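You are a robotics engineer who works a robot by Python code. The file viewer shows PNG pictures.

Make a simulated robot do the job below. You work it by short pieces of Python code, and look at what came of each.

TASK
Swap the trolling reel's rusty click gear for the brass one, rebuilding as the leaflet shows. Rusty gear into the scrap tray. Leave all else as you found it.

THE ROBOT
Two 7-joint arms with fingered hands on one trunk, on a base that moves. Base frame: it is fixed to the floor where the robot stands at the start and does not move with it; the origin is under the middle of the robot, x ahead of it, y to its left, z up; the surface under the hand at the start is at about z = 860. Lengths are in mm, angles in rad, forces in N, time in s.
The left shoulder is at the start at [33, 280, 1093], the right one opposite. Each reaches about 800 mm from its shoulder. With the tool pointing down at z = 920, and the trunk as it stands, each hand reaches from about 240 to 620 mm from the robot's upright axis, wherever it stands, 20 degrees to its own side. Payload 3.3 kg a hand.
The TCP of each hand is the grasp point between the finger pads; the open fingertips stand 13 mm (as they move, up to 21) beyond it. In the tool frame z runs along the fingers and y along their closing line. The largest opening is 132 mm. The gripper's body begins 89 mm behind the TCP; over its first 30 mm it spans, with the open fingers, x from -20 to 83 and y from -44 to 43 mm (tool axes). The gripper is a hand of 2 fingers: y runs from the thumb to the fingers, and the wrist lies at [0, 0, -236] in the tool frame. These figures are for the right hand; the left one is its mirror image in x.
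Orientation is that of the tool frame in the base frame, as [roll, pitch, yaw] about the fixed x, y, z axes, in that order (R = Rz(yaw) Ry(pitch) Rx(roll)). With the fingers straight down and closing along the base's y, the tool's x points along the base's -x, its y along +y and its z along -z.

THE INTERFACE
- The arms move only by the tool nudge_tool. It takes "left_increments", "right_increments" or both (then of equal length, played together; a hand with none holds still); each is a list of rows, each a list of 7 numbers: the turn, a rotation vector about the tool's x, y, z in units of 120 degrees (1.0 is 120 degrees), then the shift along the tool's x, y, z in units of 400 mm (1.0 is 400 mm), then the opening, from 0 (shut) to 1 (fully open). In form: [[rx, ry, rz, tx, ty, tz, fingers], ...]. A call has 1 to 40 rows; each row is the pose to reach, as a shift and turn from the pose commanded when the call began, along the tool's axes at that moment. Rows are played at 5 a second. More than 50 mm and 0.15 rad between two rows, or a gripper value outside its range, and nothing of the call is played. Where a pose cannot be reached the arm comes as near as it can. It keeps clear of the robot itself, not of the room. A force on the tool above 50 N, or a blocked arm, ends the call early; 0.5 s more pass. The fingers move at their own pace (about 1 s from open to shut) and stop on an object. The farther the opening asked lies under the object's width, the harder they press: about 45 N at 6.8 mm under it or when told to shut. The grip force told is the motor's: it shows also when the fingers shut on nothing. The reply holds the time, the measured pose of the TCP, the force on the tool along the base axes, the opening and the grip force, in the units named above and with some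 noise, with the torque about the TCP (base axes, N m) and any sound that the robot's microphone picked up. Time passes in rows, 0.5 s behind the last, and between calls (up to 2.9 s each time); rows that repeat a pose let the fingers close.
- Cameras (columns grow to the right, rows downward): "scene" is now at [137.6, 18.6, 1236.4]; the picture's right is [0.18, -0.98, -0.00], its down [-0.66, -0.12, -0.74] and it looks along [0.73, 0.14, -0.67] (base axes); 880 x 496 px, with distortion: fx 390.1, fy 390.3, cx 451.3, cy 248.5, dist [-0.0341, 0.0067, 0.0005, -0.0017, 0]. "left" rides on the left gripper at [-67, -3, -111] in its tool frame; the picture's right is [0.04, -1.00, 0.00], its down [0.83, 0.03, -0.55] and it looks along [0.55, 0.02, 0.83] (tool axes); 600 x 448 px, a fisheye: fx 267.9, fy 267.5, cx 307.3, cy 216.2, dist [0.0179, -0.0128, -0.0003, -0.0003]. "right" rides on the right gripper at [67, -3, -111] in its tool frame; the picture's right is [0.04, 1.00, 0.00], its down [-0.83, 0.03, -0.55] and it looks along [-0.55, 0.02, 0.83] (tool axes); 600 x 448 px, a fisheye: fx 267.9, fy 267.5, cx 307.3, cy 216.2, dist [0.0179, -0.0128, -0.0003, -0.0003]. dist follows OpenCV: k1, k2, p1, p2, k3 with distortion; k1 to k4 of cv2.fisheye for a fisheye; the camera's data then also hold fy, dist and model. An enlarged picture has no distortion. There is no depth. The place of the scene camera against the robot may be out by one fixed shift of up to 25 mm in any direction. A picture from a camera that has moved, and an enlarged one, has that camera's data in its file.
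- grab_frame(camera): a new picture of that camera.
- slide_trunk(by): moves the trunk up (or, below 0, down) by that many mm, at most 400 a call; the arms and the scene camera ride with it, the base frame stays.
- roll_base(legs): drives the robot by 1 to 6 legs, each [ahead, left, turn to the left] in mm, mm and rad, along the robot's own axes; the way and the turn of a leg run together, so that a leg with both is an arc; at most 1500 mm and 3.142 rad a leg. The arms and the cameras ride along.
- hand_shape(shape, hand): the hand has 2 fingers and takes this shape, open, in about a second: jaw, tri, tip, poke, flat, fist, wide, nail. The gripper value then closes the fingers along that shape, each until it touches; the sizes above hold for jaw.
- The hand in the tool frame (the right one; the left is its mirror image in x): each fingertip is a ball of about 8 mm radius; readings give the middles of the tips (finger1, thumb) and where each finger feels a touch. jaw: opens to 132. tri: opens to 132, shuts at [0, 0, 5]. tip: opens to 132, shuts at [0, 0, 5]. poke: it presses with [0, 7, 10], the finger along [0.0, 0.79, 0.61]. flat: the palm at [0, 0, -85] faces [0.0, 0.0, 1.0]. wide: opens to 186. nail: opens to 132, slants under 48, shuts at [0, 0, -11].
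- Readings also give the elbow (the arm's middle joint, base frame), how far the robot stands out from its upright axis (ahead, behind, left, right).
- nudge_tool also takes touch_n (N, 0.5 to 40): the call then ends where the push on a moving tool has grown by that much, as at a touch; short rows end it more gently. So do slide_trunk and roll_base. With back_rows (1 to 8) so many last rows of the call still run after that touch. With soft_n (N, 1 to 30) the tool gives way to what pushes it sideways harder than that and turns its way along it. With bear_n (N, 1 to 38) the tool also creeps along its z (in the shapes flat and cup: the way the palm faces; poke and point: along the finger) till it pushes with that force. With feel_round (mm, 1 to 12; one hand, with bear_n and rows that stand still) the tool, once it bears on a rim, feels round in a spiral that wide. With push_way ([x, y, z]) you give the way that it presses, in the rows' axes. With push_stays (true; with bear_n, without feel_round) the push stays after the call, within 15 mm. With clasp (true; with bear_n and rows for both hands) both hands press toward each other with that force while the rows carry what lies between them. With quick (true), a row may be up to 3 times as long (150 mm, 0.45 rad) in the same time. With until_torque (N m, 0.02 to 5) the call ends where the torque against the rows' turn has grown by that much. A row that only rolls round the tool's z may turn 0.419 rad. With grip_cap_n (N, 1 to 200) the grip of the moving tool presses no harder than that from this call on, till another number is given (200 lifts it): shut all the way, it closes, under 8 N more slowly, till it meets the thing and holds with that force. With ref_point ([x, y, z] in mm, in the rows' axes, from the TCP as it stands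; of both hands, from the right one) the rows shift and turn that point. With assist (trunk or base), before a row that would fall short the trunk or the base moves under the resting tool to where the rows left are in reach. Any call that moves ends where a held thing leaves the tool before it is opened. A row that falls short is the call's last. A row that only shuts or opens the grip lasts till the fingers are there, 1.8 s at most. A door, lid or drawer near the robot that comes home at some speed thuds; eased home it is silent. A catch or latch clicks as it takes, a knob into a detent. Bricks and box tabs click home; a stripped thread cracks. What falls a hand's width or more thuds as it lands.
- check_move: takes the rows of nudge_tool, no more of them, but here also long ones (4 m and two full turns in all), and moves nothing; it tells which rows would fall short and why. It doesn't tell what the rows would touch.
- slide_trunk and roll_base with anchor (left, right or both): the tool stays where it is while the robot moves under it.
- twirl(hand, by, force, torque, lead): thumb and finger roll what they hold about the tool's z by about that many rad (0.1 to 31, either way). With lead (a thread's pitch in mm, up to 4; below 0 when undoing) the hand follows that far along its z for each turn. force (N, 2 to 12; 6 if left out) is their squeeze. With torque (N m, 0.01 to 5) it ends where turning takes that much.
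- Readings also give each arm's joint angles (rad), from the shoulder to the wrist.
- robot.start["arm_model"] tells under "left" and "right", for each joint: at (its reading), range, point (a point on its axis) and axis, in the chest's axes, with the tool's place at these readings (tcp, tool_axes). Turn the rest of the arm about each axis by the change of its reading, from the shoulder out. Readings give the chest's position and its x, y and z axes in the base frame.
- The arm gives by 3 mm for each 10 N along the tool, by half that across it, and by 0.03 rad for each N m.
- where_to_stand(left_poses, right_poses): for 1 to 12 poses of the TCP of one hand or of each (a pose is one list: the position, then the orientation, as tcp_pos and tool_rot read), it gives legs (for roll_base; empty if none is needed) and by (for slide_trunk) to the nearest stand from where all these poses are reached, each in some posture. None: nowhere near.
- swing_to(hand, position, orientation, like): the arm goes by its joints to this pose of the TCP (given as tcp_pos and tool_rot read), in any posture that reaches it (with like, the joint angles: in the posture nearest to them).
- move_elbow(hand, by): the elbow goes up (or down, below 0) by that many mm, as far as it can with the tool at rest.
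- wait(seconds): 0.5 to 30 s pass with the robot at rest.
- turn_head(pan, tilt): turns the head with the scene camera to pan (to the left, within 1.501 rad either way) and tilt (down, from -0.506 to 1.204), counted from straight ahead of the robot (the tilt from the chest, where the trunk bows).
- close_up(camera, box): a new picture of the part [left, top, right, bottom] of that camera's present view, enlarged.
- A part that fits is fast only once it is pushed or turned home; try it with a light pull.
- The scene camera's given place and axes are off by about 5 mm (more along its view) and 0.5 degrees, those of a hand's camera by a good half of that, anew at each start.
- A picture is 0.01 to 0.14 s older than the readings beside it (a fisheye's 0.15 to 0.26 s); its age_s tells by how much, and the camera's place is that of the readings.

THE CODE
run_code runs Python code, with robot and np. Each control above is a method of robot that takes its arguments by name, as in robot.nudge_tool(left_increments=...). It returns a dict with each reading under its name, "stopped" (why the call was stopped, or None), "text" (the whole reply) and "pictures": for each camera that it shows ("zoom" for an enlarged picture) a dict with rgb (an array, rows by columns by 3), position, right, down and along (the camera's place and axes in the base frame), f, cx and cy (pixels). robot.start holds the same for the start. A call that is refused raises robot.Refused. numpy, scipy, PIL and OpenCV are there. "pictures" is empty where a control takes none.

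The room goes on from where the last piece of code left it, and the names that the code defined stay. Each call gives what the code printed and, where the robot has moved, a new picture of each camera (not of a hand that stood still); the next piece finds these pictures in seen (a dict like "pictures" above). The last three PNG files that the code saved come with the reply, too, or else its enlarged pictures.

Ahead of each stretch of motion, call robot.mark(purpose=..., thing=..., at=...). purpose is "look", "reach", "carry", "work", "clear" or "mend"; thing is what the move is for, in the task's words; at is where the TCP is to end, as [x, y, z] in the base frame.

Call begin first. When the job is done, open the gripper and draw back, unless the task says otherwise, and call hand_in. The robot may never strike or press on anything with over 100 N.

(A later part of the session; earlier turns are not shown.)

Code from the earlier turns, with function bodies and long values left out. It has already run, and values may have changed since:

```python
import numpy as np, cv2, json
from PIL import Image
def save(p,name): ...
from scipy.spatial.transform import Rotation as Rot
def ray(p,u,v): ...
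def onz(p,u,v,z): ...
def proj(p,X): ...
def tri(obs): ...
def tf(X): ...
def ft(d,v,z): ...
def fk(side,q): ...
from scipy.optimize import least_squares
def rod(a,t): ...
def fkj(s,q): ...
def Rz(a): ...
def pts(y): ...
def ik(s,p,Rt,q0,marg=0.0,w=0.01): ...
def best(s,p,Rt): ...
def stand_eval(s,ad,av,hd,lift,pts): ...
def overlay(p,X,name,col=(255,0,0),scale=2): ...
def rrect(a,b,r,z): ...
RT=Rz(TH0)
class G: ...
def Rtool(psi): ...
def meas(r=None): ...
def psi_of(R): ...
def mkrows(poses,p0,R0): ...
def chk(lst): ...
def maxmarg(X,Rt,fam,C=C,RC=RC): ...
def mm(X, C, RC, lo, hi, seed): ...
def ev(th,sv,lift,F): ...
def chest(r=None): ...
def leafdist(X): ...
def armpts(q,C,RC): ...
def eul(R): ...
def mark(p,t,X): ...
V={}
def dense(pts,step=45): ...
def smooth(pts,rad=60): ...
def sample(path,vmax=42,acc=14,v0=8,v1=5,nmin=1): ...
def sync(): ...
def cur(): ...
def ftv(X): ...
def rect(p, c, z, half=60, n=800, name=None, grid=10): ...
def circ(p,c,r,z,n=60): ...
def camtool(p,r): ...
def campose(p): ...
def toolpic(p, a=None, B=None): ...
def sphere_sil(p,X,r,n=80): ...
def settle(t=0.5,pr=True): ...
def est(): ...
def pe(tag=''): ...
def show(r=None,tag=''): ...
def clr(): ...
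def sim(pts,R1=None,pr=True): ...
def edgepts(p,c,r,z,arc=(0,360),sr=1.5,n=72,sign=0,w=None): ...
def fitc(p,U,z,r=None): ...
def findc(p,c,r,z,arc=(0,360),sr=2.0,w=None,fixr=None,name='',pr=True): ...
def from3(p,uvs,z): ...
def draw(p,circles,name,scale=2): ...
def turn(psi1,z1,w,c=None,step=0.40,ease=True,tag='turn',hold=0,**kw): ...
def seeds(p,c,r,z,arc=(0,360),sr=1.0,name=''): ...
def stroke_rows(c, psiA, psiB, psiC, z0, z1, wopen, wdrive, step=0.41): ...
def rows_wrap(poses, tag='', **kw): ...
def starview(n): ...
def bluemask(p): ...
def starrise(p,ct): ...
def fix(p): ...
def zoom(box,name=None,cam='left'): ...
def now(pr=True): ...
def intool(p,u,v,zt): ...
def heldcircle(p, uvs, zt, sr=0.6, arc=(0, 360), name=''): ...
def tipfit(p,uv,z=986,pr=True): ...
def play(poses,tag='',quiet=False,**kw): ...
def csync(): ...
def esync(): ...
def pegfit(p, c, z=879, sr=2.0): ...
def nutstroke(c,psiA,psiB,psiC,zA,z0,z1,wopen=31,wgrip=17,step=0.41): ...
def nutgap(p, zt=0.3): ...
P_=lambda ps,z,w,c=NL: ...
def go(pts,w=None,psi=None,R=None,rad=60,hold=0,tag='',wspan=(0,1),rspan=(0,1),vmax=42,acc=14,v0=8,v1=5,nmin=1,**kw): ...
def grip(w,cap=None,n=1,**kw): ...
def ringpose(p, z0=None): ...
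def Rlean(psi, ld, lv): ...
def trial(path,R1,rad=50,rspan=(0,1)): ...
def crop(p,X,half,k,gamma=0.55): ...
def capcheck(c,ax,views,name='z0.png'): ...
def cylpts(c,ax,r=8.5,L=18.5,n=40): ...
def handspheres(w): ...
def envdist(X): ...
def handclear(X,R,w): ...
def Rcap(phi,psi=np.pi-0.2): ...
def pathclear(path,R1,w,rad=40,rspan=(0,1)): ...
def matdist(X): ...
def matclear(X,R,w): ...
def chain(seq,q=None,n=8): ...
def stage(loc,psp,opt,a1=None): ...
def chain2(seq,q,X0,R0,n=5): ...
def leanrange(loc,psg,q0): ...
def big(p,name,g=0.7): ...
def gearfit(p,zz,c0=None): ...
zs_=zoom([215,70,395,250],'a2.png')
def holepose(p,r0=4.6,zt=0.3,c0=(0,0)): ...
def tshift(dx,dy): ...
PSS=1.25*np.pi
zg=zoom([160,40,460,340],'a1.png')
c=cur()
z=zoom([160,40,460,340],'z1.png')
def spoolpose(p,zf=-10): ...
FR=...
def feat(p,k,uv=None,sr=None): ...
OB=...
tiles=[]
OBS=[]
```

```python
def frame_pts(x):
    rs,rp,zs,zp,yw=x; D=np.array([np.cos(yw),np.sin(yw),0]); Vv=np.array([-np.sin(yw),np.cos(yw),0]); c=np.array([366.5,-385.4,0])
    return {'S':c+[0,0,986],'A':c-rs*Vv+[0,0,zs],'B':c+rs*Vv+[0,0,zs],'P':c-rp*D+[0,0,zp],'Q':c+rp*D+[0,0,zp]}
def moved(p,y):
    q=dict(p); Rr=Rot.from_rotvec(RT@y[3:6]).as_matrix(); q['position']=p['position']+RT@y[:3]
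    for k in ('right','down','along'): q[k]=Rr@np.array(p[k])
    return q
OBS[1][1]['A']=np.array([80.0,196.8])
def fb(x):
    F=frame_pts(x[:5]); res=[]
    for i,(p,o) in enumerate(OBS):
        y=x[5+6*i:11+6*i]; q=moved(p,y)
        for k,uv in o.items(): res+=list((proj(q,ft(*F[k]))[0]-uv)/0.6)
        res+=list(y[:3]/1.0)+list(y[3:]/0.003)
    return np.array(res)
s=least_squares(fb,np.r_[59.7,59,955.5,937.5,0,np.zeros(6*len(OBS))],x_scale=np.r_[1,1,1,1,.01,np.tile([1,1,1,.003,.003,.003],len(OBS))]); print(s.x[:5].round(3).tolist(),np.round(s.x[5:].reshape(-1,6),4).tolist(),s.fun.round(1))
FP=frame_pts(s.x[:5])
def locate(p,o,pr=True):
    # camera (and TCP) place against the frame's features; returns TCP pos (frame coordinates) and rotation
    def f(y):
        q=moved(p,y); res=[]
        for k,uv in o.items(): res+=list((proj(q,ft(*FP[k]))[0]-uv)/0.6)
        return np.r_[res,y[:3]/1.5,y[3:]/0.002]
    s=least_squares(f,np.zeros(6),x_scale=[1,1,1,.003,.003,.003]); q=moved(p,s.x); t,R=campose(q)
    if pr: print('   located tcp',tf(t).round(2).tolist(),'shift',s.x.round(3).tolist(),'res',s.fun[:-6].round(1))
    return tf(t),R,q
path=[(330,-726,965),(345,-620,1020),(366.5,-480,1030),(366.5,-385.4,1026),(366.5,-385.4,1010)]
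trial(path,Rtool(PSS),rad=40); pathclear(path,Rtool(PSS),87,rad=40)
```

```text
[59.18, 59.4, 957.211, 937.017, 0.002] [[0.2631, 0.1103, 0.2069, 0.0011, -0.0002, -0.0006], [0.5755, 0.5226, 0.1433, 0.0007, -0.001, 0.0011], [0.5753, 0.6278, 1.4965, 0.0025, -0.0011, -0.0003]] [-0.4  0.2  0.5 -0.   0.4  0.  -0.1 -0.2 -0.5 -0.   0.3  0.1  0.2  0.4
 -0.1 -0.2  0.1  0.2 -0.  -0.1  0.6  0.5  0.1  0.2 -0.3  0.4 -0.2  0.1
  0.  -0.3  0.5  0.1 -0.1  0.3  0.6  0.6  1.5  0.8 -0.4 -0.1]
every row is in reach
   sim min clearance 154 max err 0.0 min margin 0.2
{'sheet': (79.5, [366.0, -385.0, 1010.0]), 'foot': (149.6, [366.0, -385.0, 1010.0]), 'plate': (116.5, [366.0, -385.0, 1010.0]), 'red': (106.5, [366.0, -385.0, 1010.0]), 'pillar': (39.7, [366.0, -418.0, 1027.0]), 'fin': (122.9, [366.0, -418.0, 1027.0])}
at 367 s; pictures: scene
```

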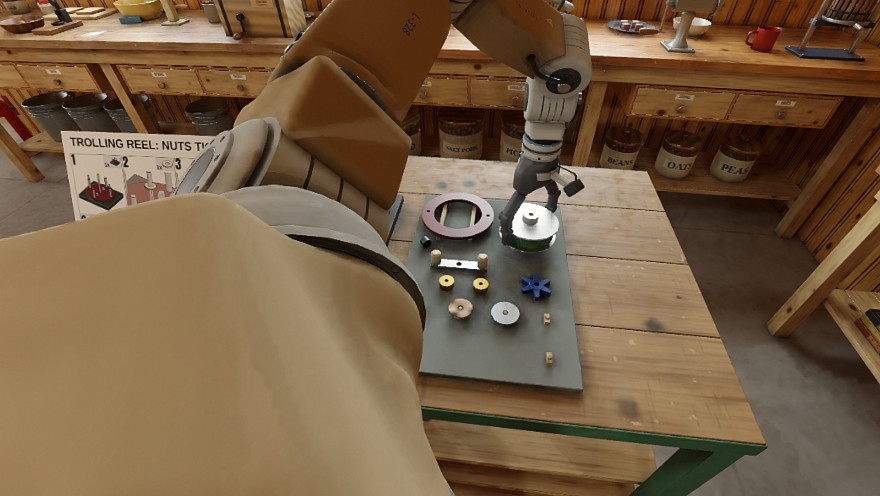

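```python
r=go([(328,-727,965),(345,-620,1020),(366.5,-480,1030),(366.8,-386,1027),(366.8,-386,1009)],rad=[40,60,50,16],vmax=30,acc=7,v0=5,v1=3); clr(); settle()
z=zoom([160,40,460,340],'z1.png'); V['sp5']=z; sp=spoolpose(z)
zA=zoom([205,65,405,165],'a1.png'); print({k:proj(zA,ft(*FP[k]))[0] for k in 'AP'})
```

```text
t371.4 tcp [ 365.8 -385.5 1009.7] psi -2.350 lean -0.001 0.001 F [-0.  -0.6 -4.3] M [0.01, 0.03, 0.06] w 86.8 gf 18.5
   > left_touch: [[0.3, 46.6, 3.3], [-0.2, -50.4, -12.5]]
   leaflet clearance upper/fore/wrist/hand [227, 205, 198, 156] elbow [ 150. -393. 1348.] q [0.393, 2.108, -1.08, 1.21, -1.127, 0.684, 1.33]
 t371.9 tcp [ 365.9 -385.6 1009.7] psi -2.350 lean -0.001 0.001 F [ 0.1  0.3 -4.8] M [-0.01, -0.0, 0.0] w 86.8 gf 18.8
   > left_touch: [[0.0, 45.7, 3.0], [-0.3, -49.1, -11.7]]
   cam-tcp [ 366.3 -384.1 1008.8] psi -2.3503 lean -0.0000 0.0024 cmd [ 366.8 -386.  1009. ]
   spool flange centre [0.06, 0.77, -11.04] tilt [0.0142, -0.0211] bottom [0.46, 0.18, 16.96] res 0.07
{'A': array([110.7, 289.9]), 'P': array([467.6, 260.9])}
at 372 s; pictures: scene, left, z1.png, a1.png
```

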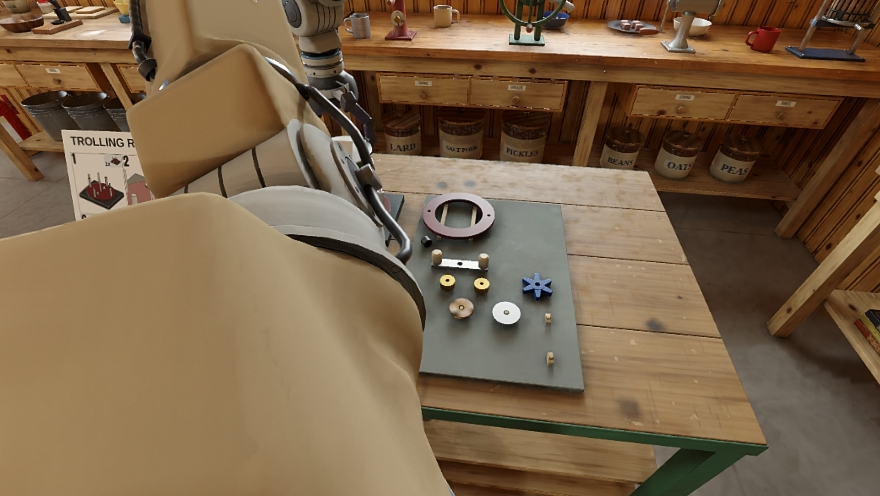

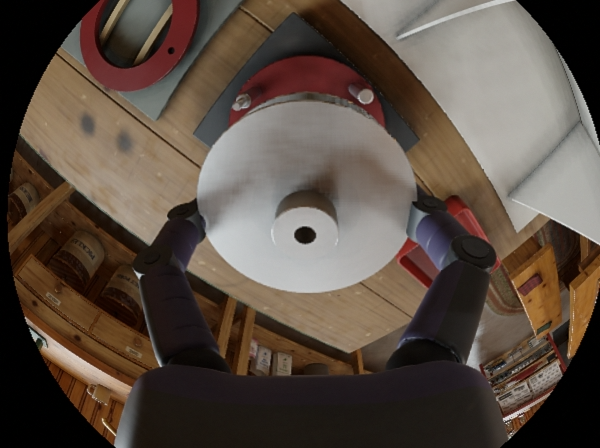

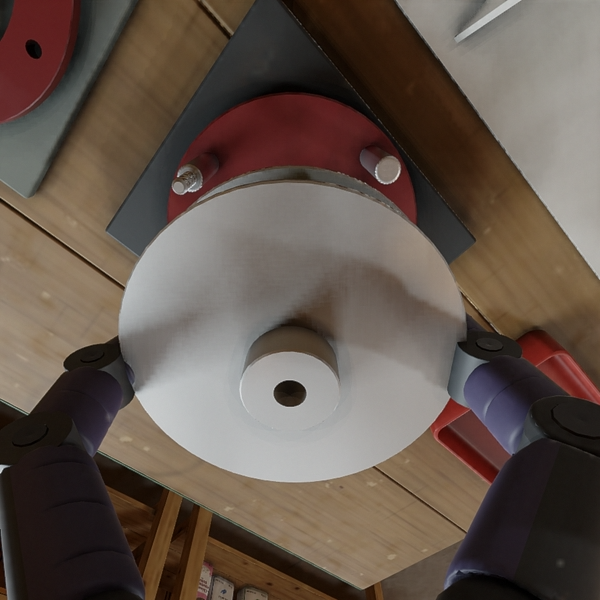

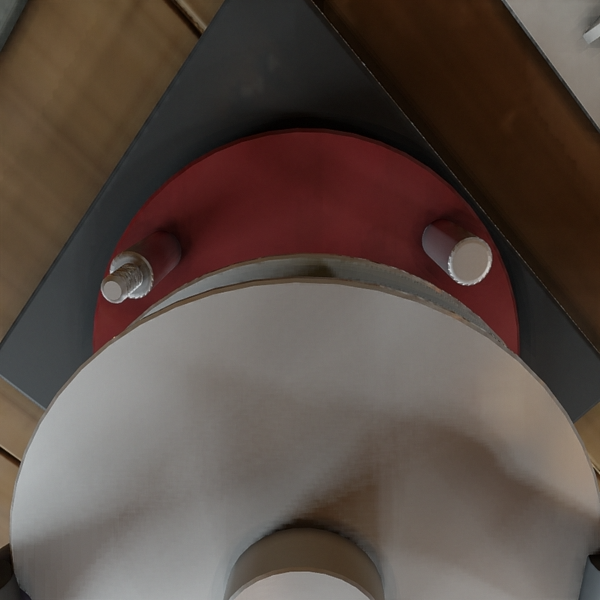

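```python
FR['A']=((366.5,-444.6,957.2),2.05); FR['B']=((366.5,-326.2,957.2),2.05); FR['P']=((307.1,-385.5,937.0),5.2); FR['Q']=((425.9,-385.3,937),5.2)
def locfeat(p,d,show_=None):
    o={k:feat(p,k,uv)[0] for k,uv in d.items()}; print('  ',{k:v.round(1).tolist() for k,v in o.items()}); return locate(p,o)
T,R,q=locfeat(zA,{'A':(112,290),'P':(469,260)})
n=np.array([sp[3],sp[4],1]); b=sp[:3]+28*n; B=T+RT.T@R@b; print('bore bottom',B,'axis',RT.T@R@n*1000)
T2,R2,q=locfeat(z,{'A':(178,186),'P':(388,169)}); print(T2+RT.T@R2@b)
```

```text
{'A': [111.6, 291.7], 'P': [469.6, 261.1]}
   located tcp [366.48, -384.52, 1008.07] shift [0.112, -0.345, -0.758, 0.0, -0.0, -0.002] res [ 0.  -0.6 -0.1  0.7]
bore bottom [ 366.9 -384.3  991.1] axis [  -4.9   27.7 -999.9]
   {'A': [178.1, 187.9], 'P': [387.5, 169.9]}
   located tcp [366.41, -384.5, 1008.17] shift [0.084, -0.339, -0.651, 0.0, -0.0, -0.001] res [ 0.1 -0.6 -0.1  0.6]
[ 366.9 -384.3  991.2]
at 372 s; pictures: none, as the robot has not moved
```

```python
c=cur()+[-0.4,-0.75,-3.0]; RS=Rlean(PSS,0.003,-0.026)
r=go([c],R=RS,nmin=3); settle()
z=zoom([160,40,460,340],'z1.png'); sp=spoolpose(z); zA=zoom([205,65,405,165],'a1.png')
o={k:proj(zA,ft(*FP[k]))[0] for k in 'AP'}; print(o)
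T,R,q=locfeat(zA,o); n=np.array([sp[3],sp[4],1]); b=sp[:3]+28*n; B=T+RT.T@R@b; print('bore bottom',B,'axis',RT.T@R@n*1000)
```

```text
t373.6 tcp [ 365.6 -387.2 1005.2] psi -2.346 lean 0.008 -0.025 F [-0.1  0.1 -5. ] M [-0.0, -0.02, -0.03] w 86.8 gf 18.0
   > left_touch: [[-0.1, 46.7, 2.9], [-0.5, -50.4, -11.9]]
 t374.1 tcp [ 366.5 -387.1 1006. ] psi -2.346 lean 0.008 -0.025 F [-0.5  0.3 -4.6] M [0.02, -0.0, 0.0] w 86.8 gf 18.1
   > left_touch: [[0.3, 46.6, 3.5], [0.2, -50.9, -12.2]]
   cam-tcp [ 365.2 -385.4 1004.4] psi -2.3473 lean 0.0081 -0.0244 cmd [ 366.4 -386.8 1006. ]
   spool flange centre [0.06, 0.81, -11.02] tilt [0.0153, -0.0212] bottom [0.49, 0.22, 16.98] res 0.07
{'A': array([115.9, 302.4]), 'P': array([478.2, 275.7])}
   {'A': [119.2, 303.3], 'P': [480.2, 275.1]}
   located tcp [365.55, -385.94, 1004.84] shift [0.268, -0.516, 0.4, 0.0, -0.0, -0.002] res [-0.1 -0.7  0.1  0.7]
bore bottom [ 366.2 -386.2  987.9] axis [    3.9     1.7 -1000.3]
at 374 s; pictures: scene, left, z1.png, a1.png
```

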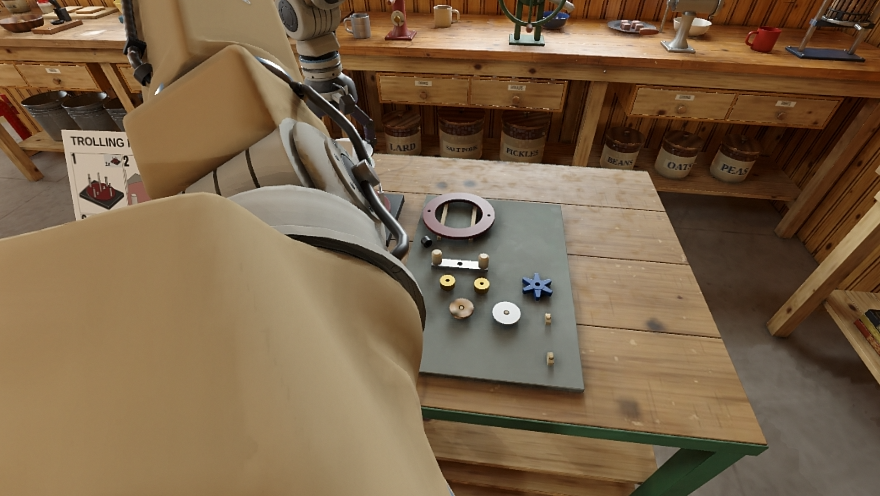

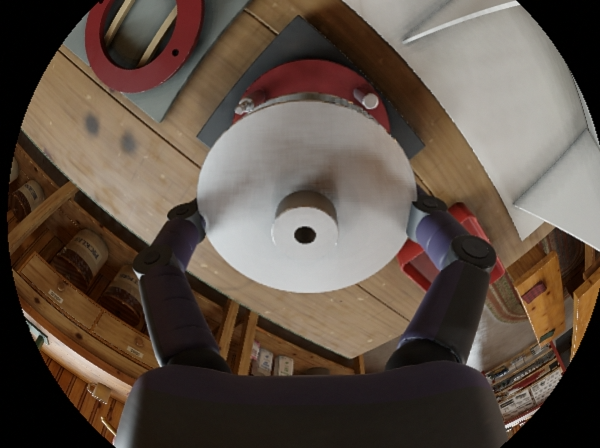

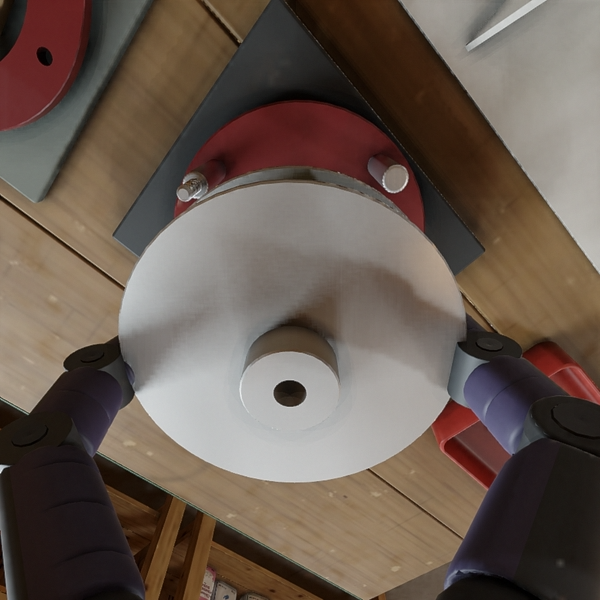

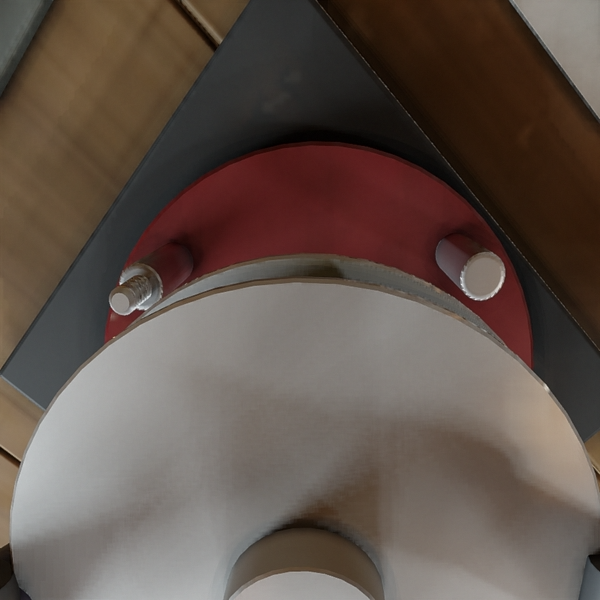

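```python
c=cur()+[0.15,0.35,0]
r=go([c+[0,0,-1],c+[0,0,-47]],rad=1,vmax=3.5,acc=0.6,v0=1.0,v1=3.5,touch_n=3)
settle(); z=zoom([160,40,460,340],'z1.png'); sp=spoolpose(z)
```

```text
t375.3 tcp [ 365.2 -385.8 1003.8] psi -2.346 lean 0.008 -0.025 F [-0.5 -0.1 -2.3] M [0.0, 0.0, -0.04] w 86.8 gf 18.4
   > left_touch: [[-0.3, 47.4, 2.5], [0.3, -49.9, -12.4]]
   > stopped in row 4 (left hand): the force on the tool changed by as much as was asked; the commanded pose now lies on the row's line, as far along as the tool got
 t375.9 tcp [ 365.2 -385.8 1003.8] psi -2.346 lean 0.008 -0.025 F [-0.5  0.1 -3.3] M [-0.02, 0.01, 0.04] w 86.8 gf 18.5
   > left_touch: [[-0.3, 46.9, 1.7], [0.5, -50.5, -11.4]]
   cam-tcp [ 364.5 -386.2 1002.7] psi -2.3472 lean 0.0069 -0.0231 cmd [ 365.2 -385.8 1003.8]
   spool flange centre [0.1, 1.02, -11.19] tilt [0.0132, -0.0234] bottom [0.47, 0.36, 16.81] res 0.08
at 376 s; pictures: scene, z1.png
```

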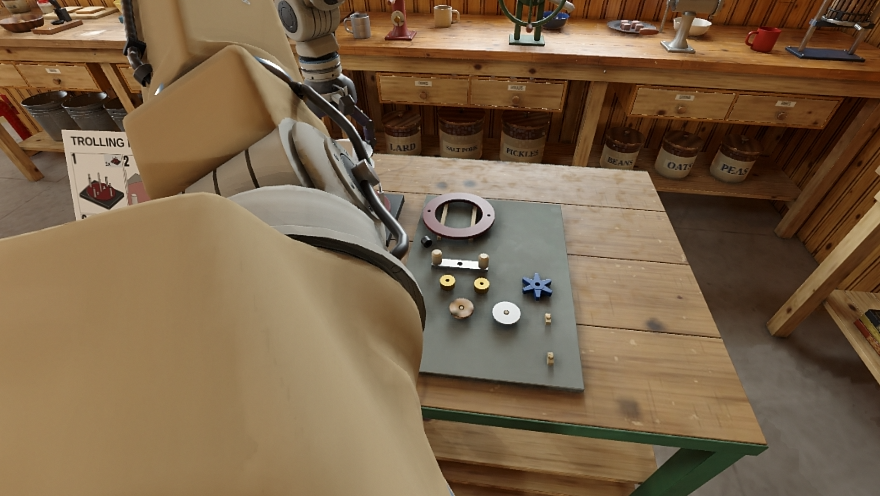

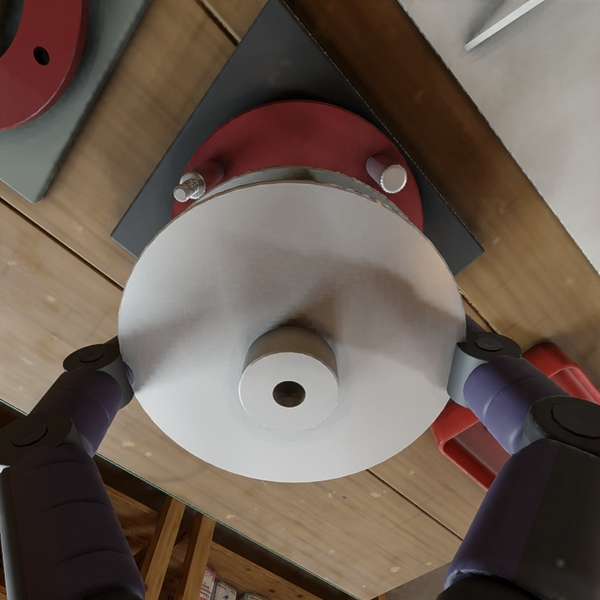

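```python
for i in range(2):
    zA=zoom([205,65,405,165],'a1.png'); o={k:proj(zA,ft(*FP[k]))[0] for k in 'AP'}
    T,R,q=locfeat(zA,o); n=np.array([sp[3],sp[4],1]); b=sp[:3]+28*n; B=T+RT.T@R@b; print('bore bottom',B,'axis',RT.T@R@n*1000)
# the same method on the picture of the spool while it sat on the spindle
pg=V['spool_grip']; T,R,q=locfeat(pg,{'A':(74,238),'P':(464,198)}); 
try:
    s0=spoolpose(pg); print(T+RT.T@R@(s0[:3]+28*np.array([s0[3],s0[4],1])))
except Exception as e: print(e)
T,R,q=locfeat(pg,{'S':(289,487),'A':(74,238),'B':(435,504),'P':(464,198)})
print(RT.T@np.array(G.st['left_mean force']),RT.T@np.array(G.st['left_moment']))
```

```text
{'A': [115.5, 304.6], 'P': [479.4, 277.2]}
   located tcp [365.17, -385.73, 1003.34] shift [0.658, 0.446, 0.597, 0.0, -0.0, -0.0] res [-0.1 -0.1  0.1  0.2]
bore bottom [ 365.9 -386.   986.5] axis [   -0.3     3.  -1000.4]
   {'A': [115.4, 304.6], 'P': [479.4, 277.2]}
   located tcp [365.17, -385.71, 1003.28] shift [0.662, 0.472, 0.541, 0.0, -0.0, -0.0] res [-0.1 -0.1  0.1  0.1]
bore bottom [ 365.9 -386.   986.5] axis [   -0.3     3.  -1000.4]
   {'A': [73.5, 239.2], 'P': [462.7, 197.9]}
   located tcp [366.41, -384.47, 931.98] shift [0.664, 0.834, 1.497, 0.001, -0.0, -0.001] res [-0.1 -0.2  0.1  0.4]
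   spool flange centre [1.85, 0.83, -6.0] tilt [-0.0169, 0.0196] bottom [1.37, 1.38, 22.0] res 0.14
[ 368.4 -384.4  910. ]
   {'S': [289.5, 487.7], 'A': [73.5, 239.2], 'B': [434.2, 504.0], 'P': [462.7, 197.9]}
   located tcp [366.39, -384.45, 932.11] shift [0.633, 0.728, 1.574, 0.001, -0.0, -0.0] res [-0.3 -0.1  0.1 -0.4  0.6  0.4 -0.3  0.3]
[-0.5  0.1 -3.3] [-0.  0.  0.]
at 376 s; pictures: a1.png
```

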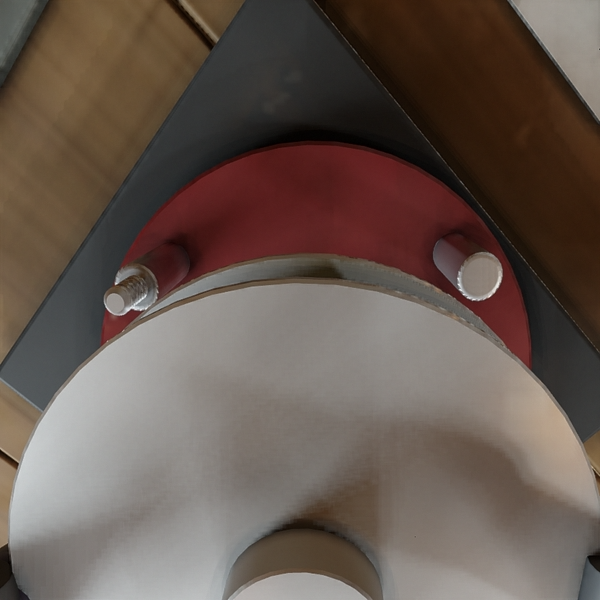

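```python
big(V['E2'],'a1.png',1.0)
T,R,q=locfeat(pg,{'S':(289,487),'A':(74,238),'B':(435,504),'P':(464,198)})
for zz in (932,934,936,938,940,942):
    c,r_=from3(q,[(104,320),(476,320),(290,168)],zz); c,r_,U=findc(q,c,r_,zz,sr=1.0,pr=False); print('flange',zz,c.round(2),round(r_,2))
for zz in (948,950,952,954,956):
    c,r_=from3(q,[(238,390),(344,390),(291,350)],zz); c,r_,U=findc(q,c,r_,zz,sr=0.8,arc=(110,340),pr=False); print('hub',zz,c.round(2),round(r_,2))
```

```text
{'S': [289.5, 487.7], 'A': [73.5, 239.2], 'B': [434.2, 504.0], 'P': [462.7, 197.9]}
   located tcp [366.39, -384.45, 932.11] shift [0.633, 0.728, 1.574, 0.001, -0.0, -0.0] res [-0.3 -0.1  0.1 -0.4  0.6  0.4 -0.3  0.3]
flange 932 [ 371.4 -381.8] 55.36
flange 934 [ 370.5 -382.7] 54.39
flange 936 [ 369.5 -383.5] 53.41
flange 938 [ 368.5 -384.4] 52.44
flange 940 [ 367.5 -385.3] 51.47
flange 942 [ 366.6 -386.2] 50.5
hub 948 [ 370.8 -381.3] 14.63
hub 950 [ 369.7 -382.3] 14.32
hub 952 [ 368.5 -383.4] 14.02
hub 954 [ 367.4 -384.4] 13.72
hub 956 [ 366.3 -385.4] 13.43
at 376 s; pictures: a1.png
```

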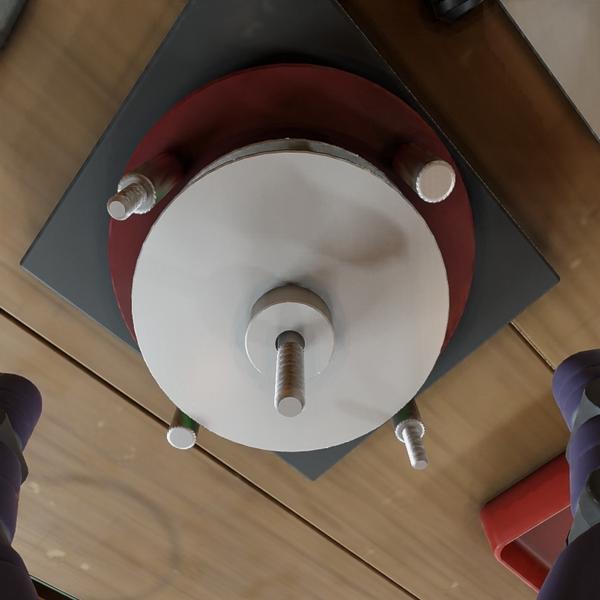

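```python
T,R,q=locfeat(V['E2'],{'S':(290,406),'A':(117,209),'B':(420,464),'P':(435,182),'Q':(181,438)})
for zz in (932,934,936):
    c,r_=from3(q,[(132,300),(449,300),(290,451)],zz); c,r_,U=findc(q,c,r_,zz,sr=1.0,pr=False); print('flange',zz,c.round(2),round(r_,2))
for zz in (946,948,950):
    c,r_=from3(q,[(245,340),(334,340),(291,301)],zz); c,r_,U=findc(q,c,r_,zz,sr=0.8,arc=(110,340),pr=False); print('hub',zz,c.round(2),round(r_,2))
def spoolpose(p,zf=-14,RF=51.0,RH=13.45,DH=14.2,RB=4.47):
    t,R=campose(p); q=toolpic(p); o=q['position']; sets=[]
    for r0,dz,sr in ((RF,0,2.5),(RH,-DH,1.5),(RB,-DH,1.2)):
        c0=tf(t+R@np.array([-1,0.5,zf]))[:2] if not sets else sets[0][3]
        c,r,U=findc(p,c0,r0,t[2]-zf-dz,sr=sr,pr=False); sets.append((np.array([ray(q,u,v)[1] for u,v in U]),r0,dz,c))
    def f(x):
        n=np.array([x[3],x[4],1.]); n/=np.linalg.norm(n); res=[]
        for rays,r0,dz,_ in sets:
            c=x[:3]+n*dz; X=o+rays*(((c-o)@n)/(rays@n))[:,None]; res+=list(np.linalg.norm(X-c,axis=1)-r0)
        return np.array(res)
    s=least_squares(f,[0,0,zf,0,0],loss='soft_l1',f_scale=0.1); x=s.x; n=np.array([x[3],x[4],1.])
    print('   spool flange centre',x[:3].round(2).tolist(),'tilt',x[3:].round(4).tolist(),'bottom',(x[:3]+31*n).round(2).tolist(),'res %.2f'%np.median(abs(s.fun))); return x
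spoolpose(V['sp2']); sp=spoolpose(z)
zA=zoom([205,65,405,165],'a1.png'); o={k:proj(zA,ft(*FP[k]))[0] for k in 'AP'}
T,R,q=locfeat(zA,o); n=np.array([sp[3],sp[4],1]); b=sp[:3]+31*n; B=T+RT.T@R@b; print('bore bottom',B,'axis',RT.T@R@n*1000)
```

```text
{'S': [289.3, 406.8], 'A': [116.6, 210.3], 'B': [420.0, 464.8], 'P': [435.2, 181.7], 'Q': [181.0, 437.6]}
   located tcp [365.44, -385.3, 985.86] shift [0.305, -1.069, -0.102, 0.0, -0.001, -0.001] res [-0.2  0.1  0.5 -0.6  0.2 -0.1 -0.3  0.2 -0.3  0.6]
flange 932 [ 367.5 -384.7] 52.05
flange 934 [ 366.9 -385.2] 51.43
flange 936 [ 366.2 -385.8] 50.81
hub 946 [ 367.9 -384.5] 13.83
hub 948 [ 367.2 -385.1] 13.65
hub 950 [ 366.6 -385.8] 13.47
   spool flange centre [-2.28, -0.13, -13.95] tilt [-0.0019, 0.0017] bottom [-2.34, -0.07, 17.05] res 0.10
   spool flange centre [-2.05, 0.9, -14.0] tilt [0.0215, -0.0228] bottom [-1.38, 0.19, 17.0] res 0.11
   {'A': [115.5, 304.7], 'P': [479.4, 277.2]}
   located tcp [365.17, -385.74, 1003.36] shift [0.652, 0.446, 0.616, 0.0, -0.0, -0.001] res [-0.1 -0.2  0.1  0.2]
bore bottom [ 364.5 -387.2  986.4] axis [    6.      8.6 -1000.4]
at 376 s; pictures: a1.png
```

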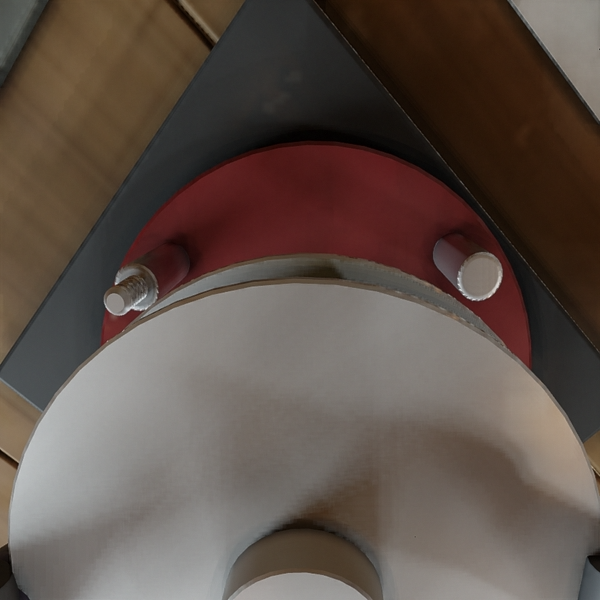

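```python
def spoolcheck():
    z=zoom([160,40,460,340],'z1.png'); sp=spoolpose(z,RF=51.1,RH=13.5); zA=zoom([205,65,405,165],'a1.png'); o={k:proj(zA,ft(*FP[k]))[0] for k in 'AP'}
    T,R,q=locfeat(zA,o); n=np.array([sp[3],sp[4],1]); b=sp[:3]+31*n; B=T+RT.T@R@b; print('bore bottom',B,'axis',RT.T@R@n*1000); return B
c=cur(); RS=Rlean(PSS,-0.002,-0.032)
r=play([(ft(*(c+[0.3,0.3,1.2])),RS,G.g),(ft(*(c+[1.9,1.8,1.2])),RS,G.g)],'shift'); settle(); B=spoolcheck()
```

```text
shift t376.7 tcp [ 367.7 -385.7 1005.9] psi -2.346 lean -0.002 -0.036 F [-0.6 -0.6 -4.2] M [0.06, -0.02, 0.0] w 86.8 gf 18.0
   > left_touch: [[0.0, 47.4, 1.2], [0.4, -49.4, -12.2]]
 t377.2 tcp [ 367.7 -384.3 1005.7] psi -2.346 lean -0.003 -0.034 F [-0.1 -0.2 -4.7] M [0.02, -0.0, -0.03] w 86.8 gf 18.4
   > left_touch: [[-0.4, 46.4, 2.0], [0.0, -49.8, -12.0]]
   cam-tcp [ 367.1 -384.9 1004.3] psi -2.3462 lean -0.0020 -0.0341 cmd [ 367.1 -384.  1005. ]
   spool flange centre [-1.9, 0.92, -13.61] tilt [0.0278, -0.0211] bottom [-1.04, 0.27, 17.39] res 0.10
   {'A': [119.8, 292.7], 'P': [483.3, 267.6]}
   located tcp [367.82, -384.34, 1004.25] shift [0.635, 0.536, -0.093, 0.0, -0.0, -0.001] res [ 0.  -0.3 -0.   0.4]
bore bottom [ 367.3 -385.9  986.9] axis [    2.6     0.9 -1000.6]
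at 377 s; pictures: scene, z1.png, a1.png
```

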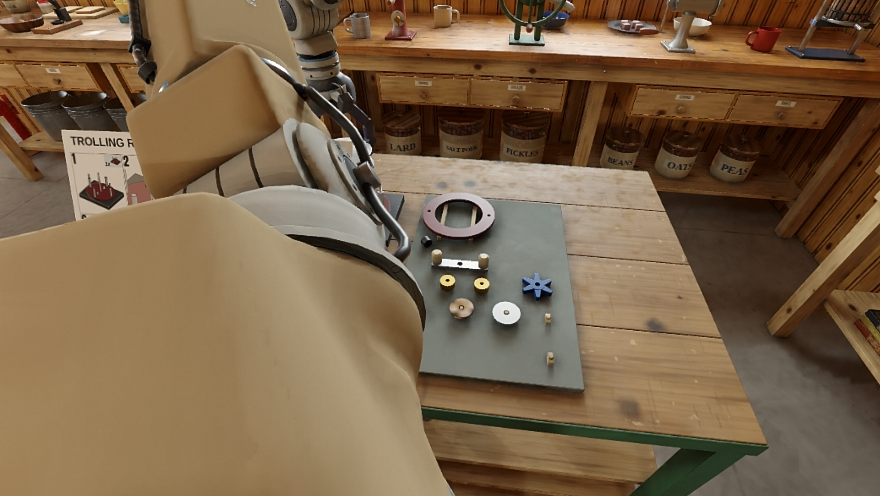

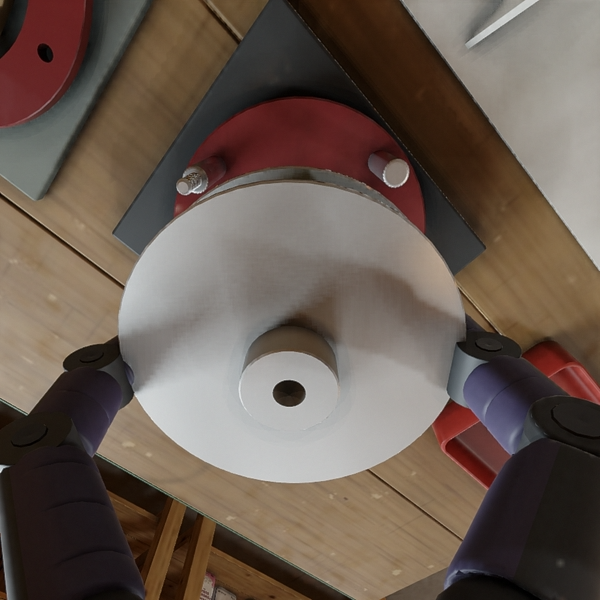

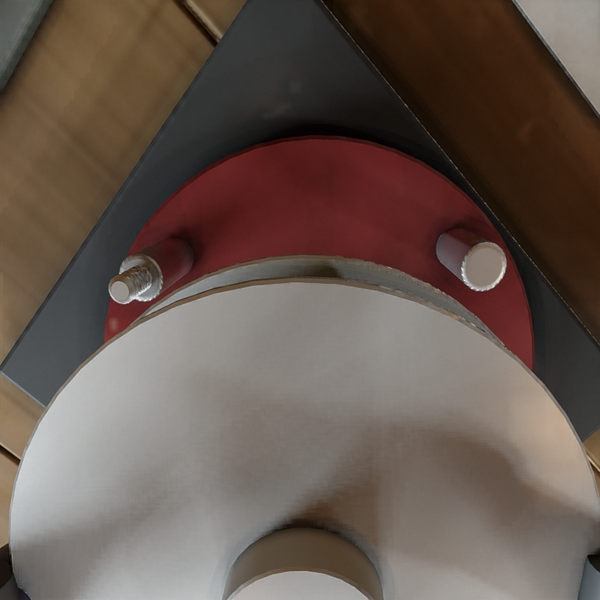

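```python
c=cur()+[-0.35,0.45,0]
r=go([c+[0,0,-0.5],c+[0,0,-48]],rad=1,vmax=3.5,acc=0.6,v0=0.8,v1=3.5,touch_n=3.5)
settle(); z=zoom([160,40,460,340],'z1.png')
```

```text
t380.7 tcp [ 366.5 -384.2  957.6] psi -2.345 lean -0.002 -0.036 F [ 0.2 -0.  -5.1] M [-0.03, 0.03, -0.01] w 86.8 gf 18.1
   > left_touch: [[0.3, 46.9, 2.2], [-1.0, -50.2, -11.8]]
 t381.2 tcp [ 366.5 -384.3  957.9] psi -2.345 lean -0.002 -0.036 F [-0.1  0.5 -4.2] M [0.0, 0.0, 0.0] w 86.8 gf 17.7
   > left_touch: [[0.7, 47.1, 2.1], [0.2, -50.0, -11.6]]
   cam-tcp [ 367.8 -383.4  956.7] psi -2.3460 lean -0.0010 -0.0342 cmd [ 366.7 -383.6  957. ]
at 381 s; pictures: scene, left, z1.png
```

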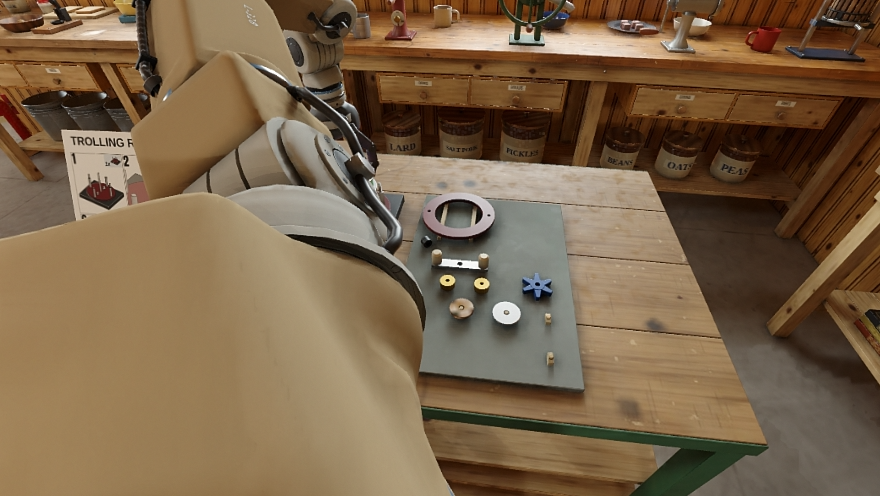

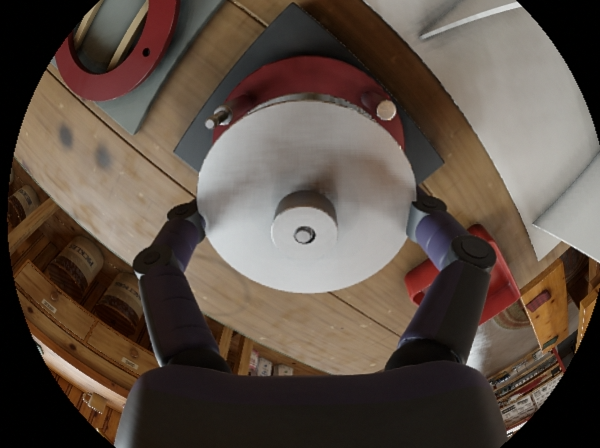

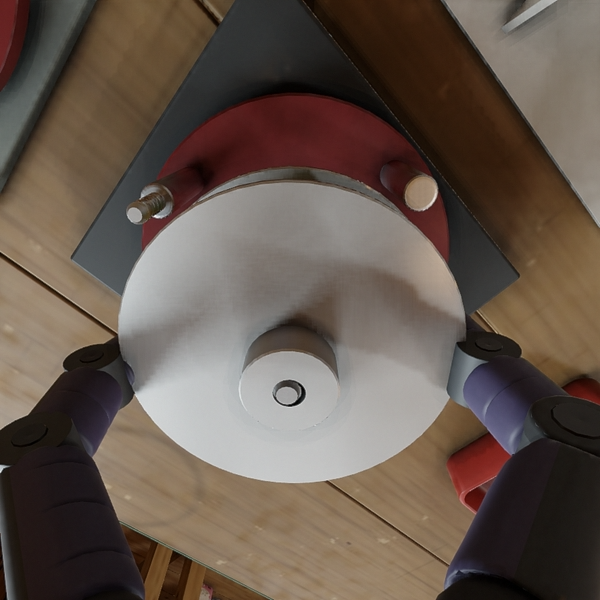

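```python
c=cur()+[-0.2,-0.2,0]
r=go([(c[0],c[1],926)],vmax=4.5,acc=1.5,v0=2.5,v1=2,touch_n=3.5)
if not r['stopped']: r=go([(c[0],c[1],916)],vmax=1.4,acc=1,v0=1.4,v1=1.4,touch_n=3.5)
settle(); z=zoom([160,40,460,340],'z1.png'); V['sp6']=z
```

```text
t384.0 tcp [ 367.8 -384.4  926.5] psi -2.346 lean -0.002 -0.036 F [-0.6 -1.3 -4.7] M [0.02, -0.04, -0.04] w 86.7 gf 17.7
   > left_touch: [[0.2, 47.4, 2.5], [0.1, -49.8, -11.1]]
 t385.9 tcp [ 366.1 -383.2  921. ] psi -2.345 lean 0.001 -0.034 F [ 0.  -2.2 -3.3] M [-0.01, -0.01, 0.01] w 86.8 gf 18.2
   > left_touch: [[0.5, 47.3, 2.9], [0.5, -48.9, -12.3]]
   > stopped in row 7 (left hand): the force on the tool changed by as much as was asked; the commanded pose now lies on the row's line, as far along as the tool got
 t386.4 tcp [ 366.1 -383.2  921. ] psi -2.346 lean -0.001 -0.035 F [ 0.3 -2.  -3. ] M [-0.01, -0.05, -0.01] w 86.8 gf 17.7
   > left_touch: [[0.3, 46.6, 2.9], [0.3, -49.5, -11.6]]
   cam-tcp [ 367.1 -383.5  920.1] psi -2.3465 lean -0.0012 -0.0343 cmd [ 366.1 -383.2  921. ]
at 386 s; pictures: scene, left, z1.png
```

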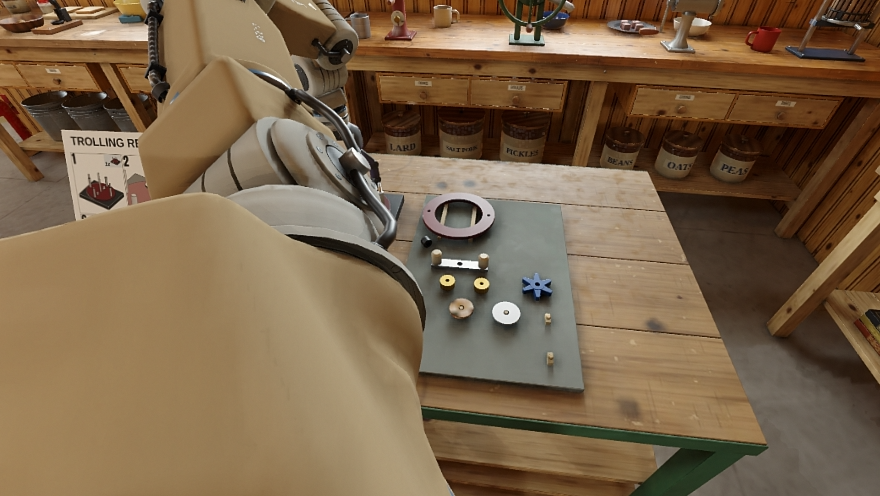

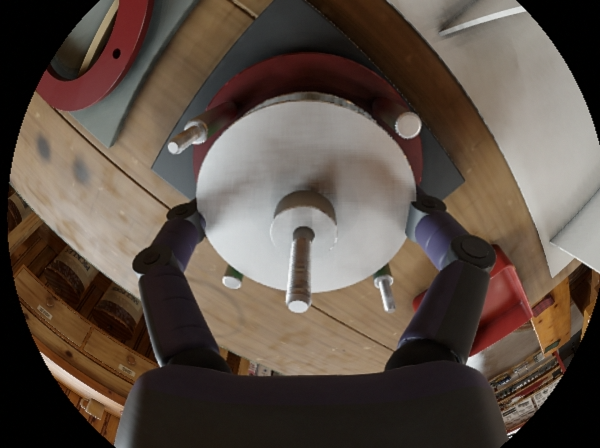

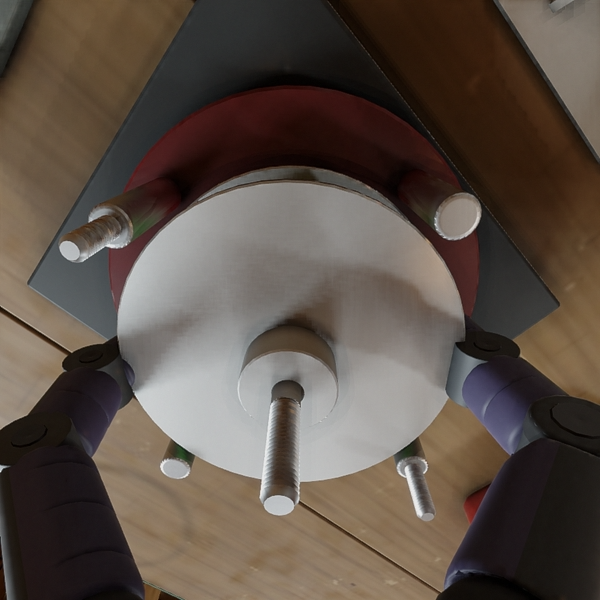

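```python
mark('clear','spool',(366.5,-385.4,1015))
c=cur()+[0,-0.8,0]
r=play([(ft(*c),G.cmd[1],w/132) for w in (92,104,118)],'open')
settle(); z=zoom([160,40,460,340],'z1.png'); V['sp7']=z
T,R,q=locfeat(z,{k:proj(z,ft(*FP[k]))[0]*0+np.array(uv) for k,uv in {'A':(72,250),'P':(462,216),'Q':(178,468),'B':(428,517)}.items()})
for zz in (933,935):
    c_,r_,U=findc(q,(366.5,-385.4),51.1,zz,sr=2.0,pr=False); print('flange',zz,c_.round(2),round(r_,2))
import re
for i,l in enumerate(G.log[:85]):
    t=l[2]
    if 'left_shape: wide' in t:
        g=lambda k:(re.search(k+r': (.*)',t) or [0,''])[1]
        print(i,l[0],l[1].round(1),g('clock'),'w',g('left_gripper_width'),'gf',g('left_finger_force'),'F',g('left_wrist_force'),'touch',g('left_touch'),'tips',g('left_fingertips'))
```

```text
open t388.4 tcp [ 366.  -383.8  920.9] psi -2.345 lean 0.001 -0.034 F [-0.1  0.1 -0.1] M [-0.01, -0.03, 0.01] w 116.1 gf 0.2
 t389.0 tcp [ 365.9 -383.8  920.9] psi -2.345 lean 0.001 -0.034 F [-0.2 -0.1  0.2] M [0.03, -0.0, -0.02] w 116.1 gf 0.0
   cam-tcp [ 366.6 -383.6  920.6] psi -2.3460 lean -0.0015 -0.0325 cmd [ 366.1 -384.   921. ]
   {'A': [71.0, 252.8], 'P': [458.8, 218.1], 'Q': [176.0, 469.1], 'B': [427.6, 517.9]}
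   located tcp [367.11, -383.4, 921.03] shift [0.367, 0.18, 0.349, 0.0, -0.001, -0.0] res [ 0.4 -0.2 -0.3  0.1 -0.8  0.5  0.5 -0.2]
flange 933 [ 367.3 -384.1] 51.89
flange 935 [ 366.3 -384.9] 50.89
72  [ 366.8 -385.5  948. ] 257.4 w 157.2 gf 6.2 F [0.0, 0.1, -0.8] touch  tips [[0.5, 81.3, -0.4], [-0.1, -84.1, -1.5]]
73  [ 366.6 -385.3  943. ] 258.5 w 152.5 gf 0.0 F [0.0, -0.9, -0.4] touch  tips [[-0.3, 84.4, -1.7], [-0.6, -84.3, -1.9]]
74 grip [ 366.6 -385.3  943. ] 259.7 w 140.5 gf 12.3 F [0.4, -0.8, 2.1] touch [[-0.2, 70.9, 0.6], [0.0, -72.2, 1.2]] tips [[0.2, 77.7, 3.0], [0.2, -79.2, 1.9]]
75  [ 366.6 -385.3  961. ] 262.2 w 138.6 gf 11.6 F [0.4, -1.3, -2.2] touch [[0.1, 70.8, 2.2], [0.4, -73.5, 4.0]] tips [[0.1, 76.1, 3.8], [-0.5, -79.5, 2.0]]
76  [ 382. -595.  896.] 263.7 w 129.4 gf 0.1 F [0.0, 0.1, 0.5] touch  tips [[0.4, 71.5, 5.0], [-0.4, -73.0, 4.9]]
77  [ 365.9 -384.4  939.3] 265.6 w 155.0 gf 0.0 F [0.1, 0.4, -0.6] touch  tips [[0.1, 85.9, -2.2], [0.0, -85.0, -2.5]]
78 grip [ 365.9 -384.4  939.3] 266.8 w 142.0 gf 10.2 F [0.1, -0.2, 1.0] touch [[0.2, 72.4, -3.1], [-0.5, -72.7, -1.6]] tips [[-0.1, 79.7, 0.7], [0.2, -79.1, 3.3]]
79  [ 365.9 -384.4  945.3] 268.1 w 141.3 gf 10.4 F [1.3, 0.5, -2.1] touch [[-0.1, 71.8, -2.0], [0.3, -71.9, -1.1]] tips [[-0.1, 79.7, 0.7], [-0.4, -77.1, 2.6]]
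80  [ 365.9 -384.4 1001. ] 274.4 w 141.0 gf 10.1 F [0.0, -0.3, -2.6] touch [[0.7, 71.8, -0.8], [0.0, -71.7, 0.5]] tips [[0.3, 77.9, 1.9], [-0.4, -77.1, 2.6]]
81 ring [ 382.  -595.   885.5] 276.6 w 140.1 gf 9.9 F [-0.3, -0.2, -1.4] touch [[0.0, 71.7, 0.3], [0.1, -72.1, -0.1]] tips [[0.3, 77.3, 3.2], [-0.4, -77.1, 2.6]]
82  [ 382. -595.  879.] 277.8 w 139.5 gf 10.0 F [0.4, -0.6, -0.9] touch [[0.4, 71.8, -0.5], [0.1, -72.5, 0.4]] tips [[0.3, 77.3, 3.2], [0.8, -79.2, 2.1]]
83 grip [ 384.2 -594.4  884.6] 279.9 w 160.0 gf 0.0 F [-1.2, 0.3, 0.7] touch  tips [[0.3, 88.1, -3.4], [0.3, -88.7, -3.5]]
84  [ 366.8 -385.5  985. ] 282.8 w 133.4 gf 0.1 F [0.8, -0.3, -0.7] touch  tips [[0.0, 76.3, 5.0], [0.0, -76.0, 3.5]]
at 389 s; pictures: scene, left, z1.png
```

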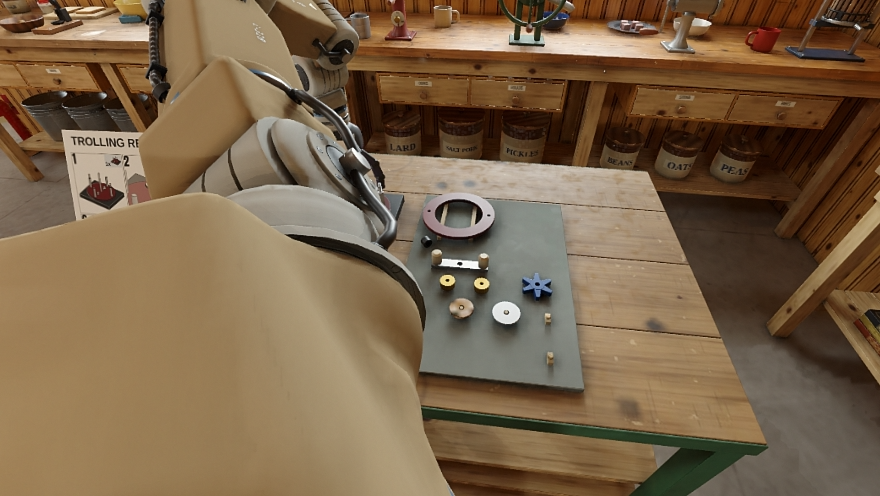

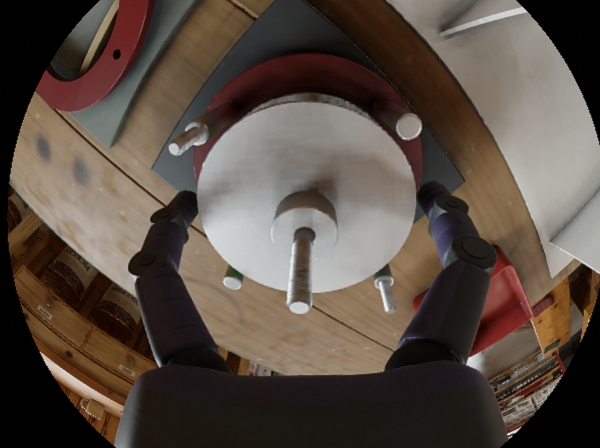

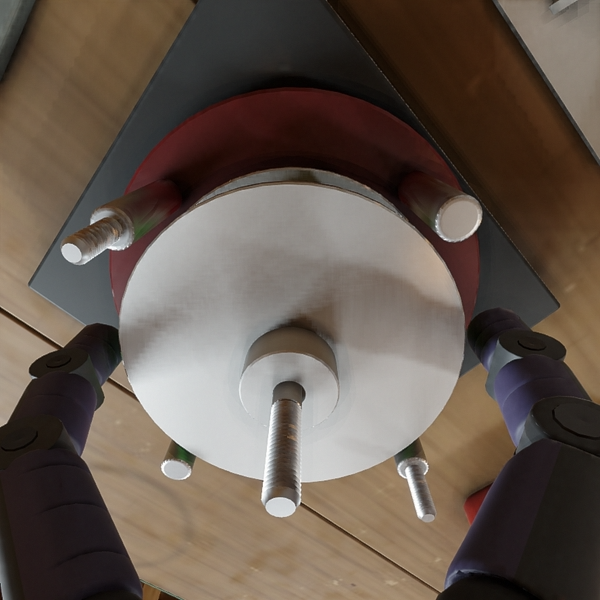

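```python
ims=[V[k]['rgb'] for k in ('B2','ring_grip','ring_up','C2')]
for k in ('B2','ring_grip','ring_up','C2','ring_mat'): print(k,V[k]['rgb'].shape,tf(campose(V[k])[0]),V[k]['f'])
Image.fromarray(np.vstack([np.hstack(ims[:2]),np.hstack(ims[2:])])).save('a1.png')
```

```text
B2 (600, 600, 3) [ 366.8 -385.   946.9] 389.2
ring_grip (600, 600, 3) [ 367.1 -385.8  945.3] 356.7
ring_up (600, 600, 3) [ 365.9 -384.7  946.2] 356.7
C2 (600, 600, 3) [ 365.8 -384.   979.5] 389.2
ring_mat (600, 600, 3) [ 383.4 -594.2  883.4] 356.7
at 389 s; pictures: a1.png
```

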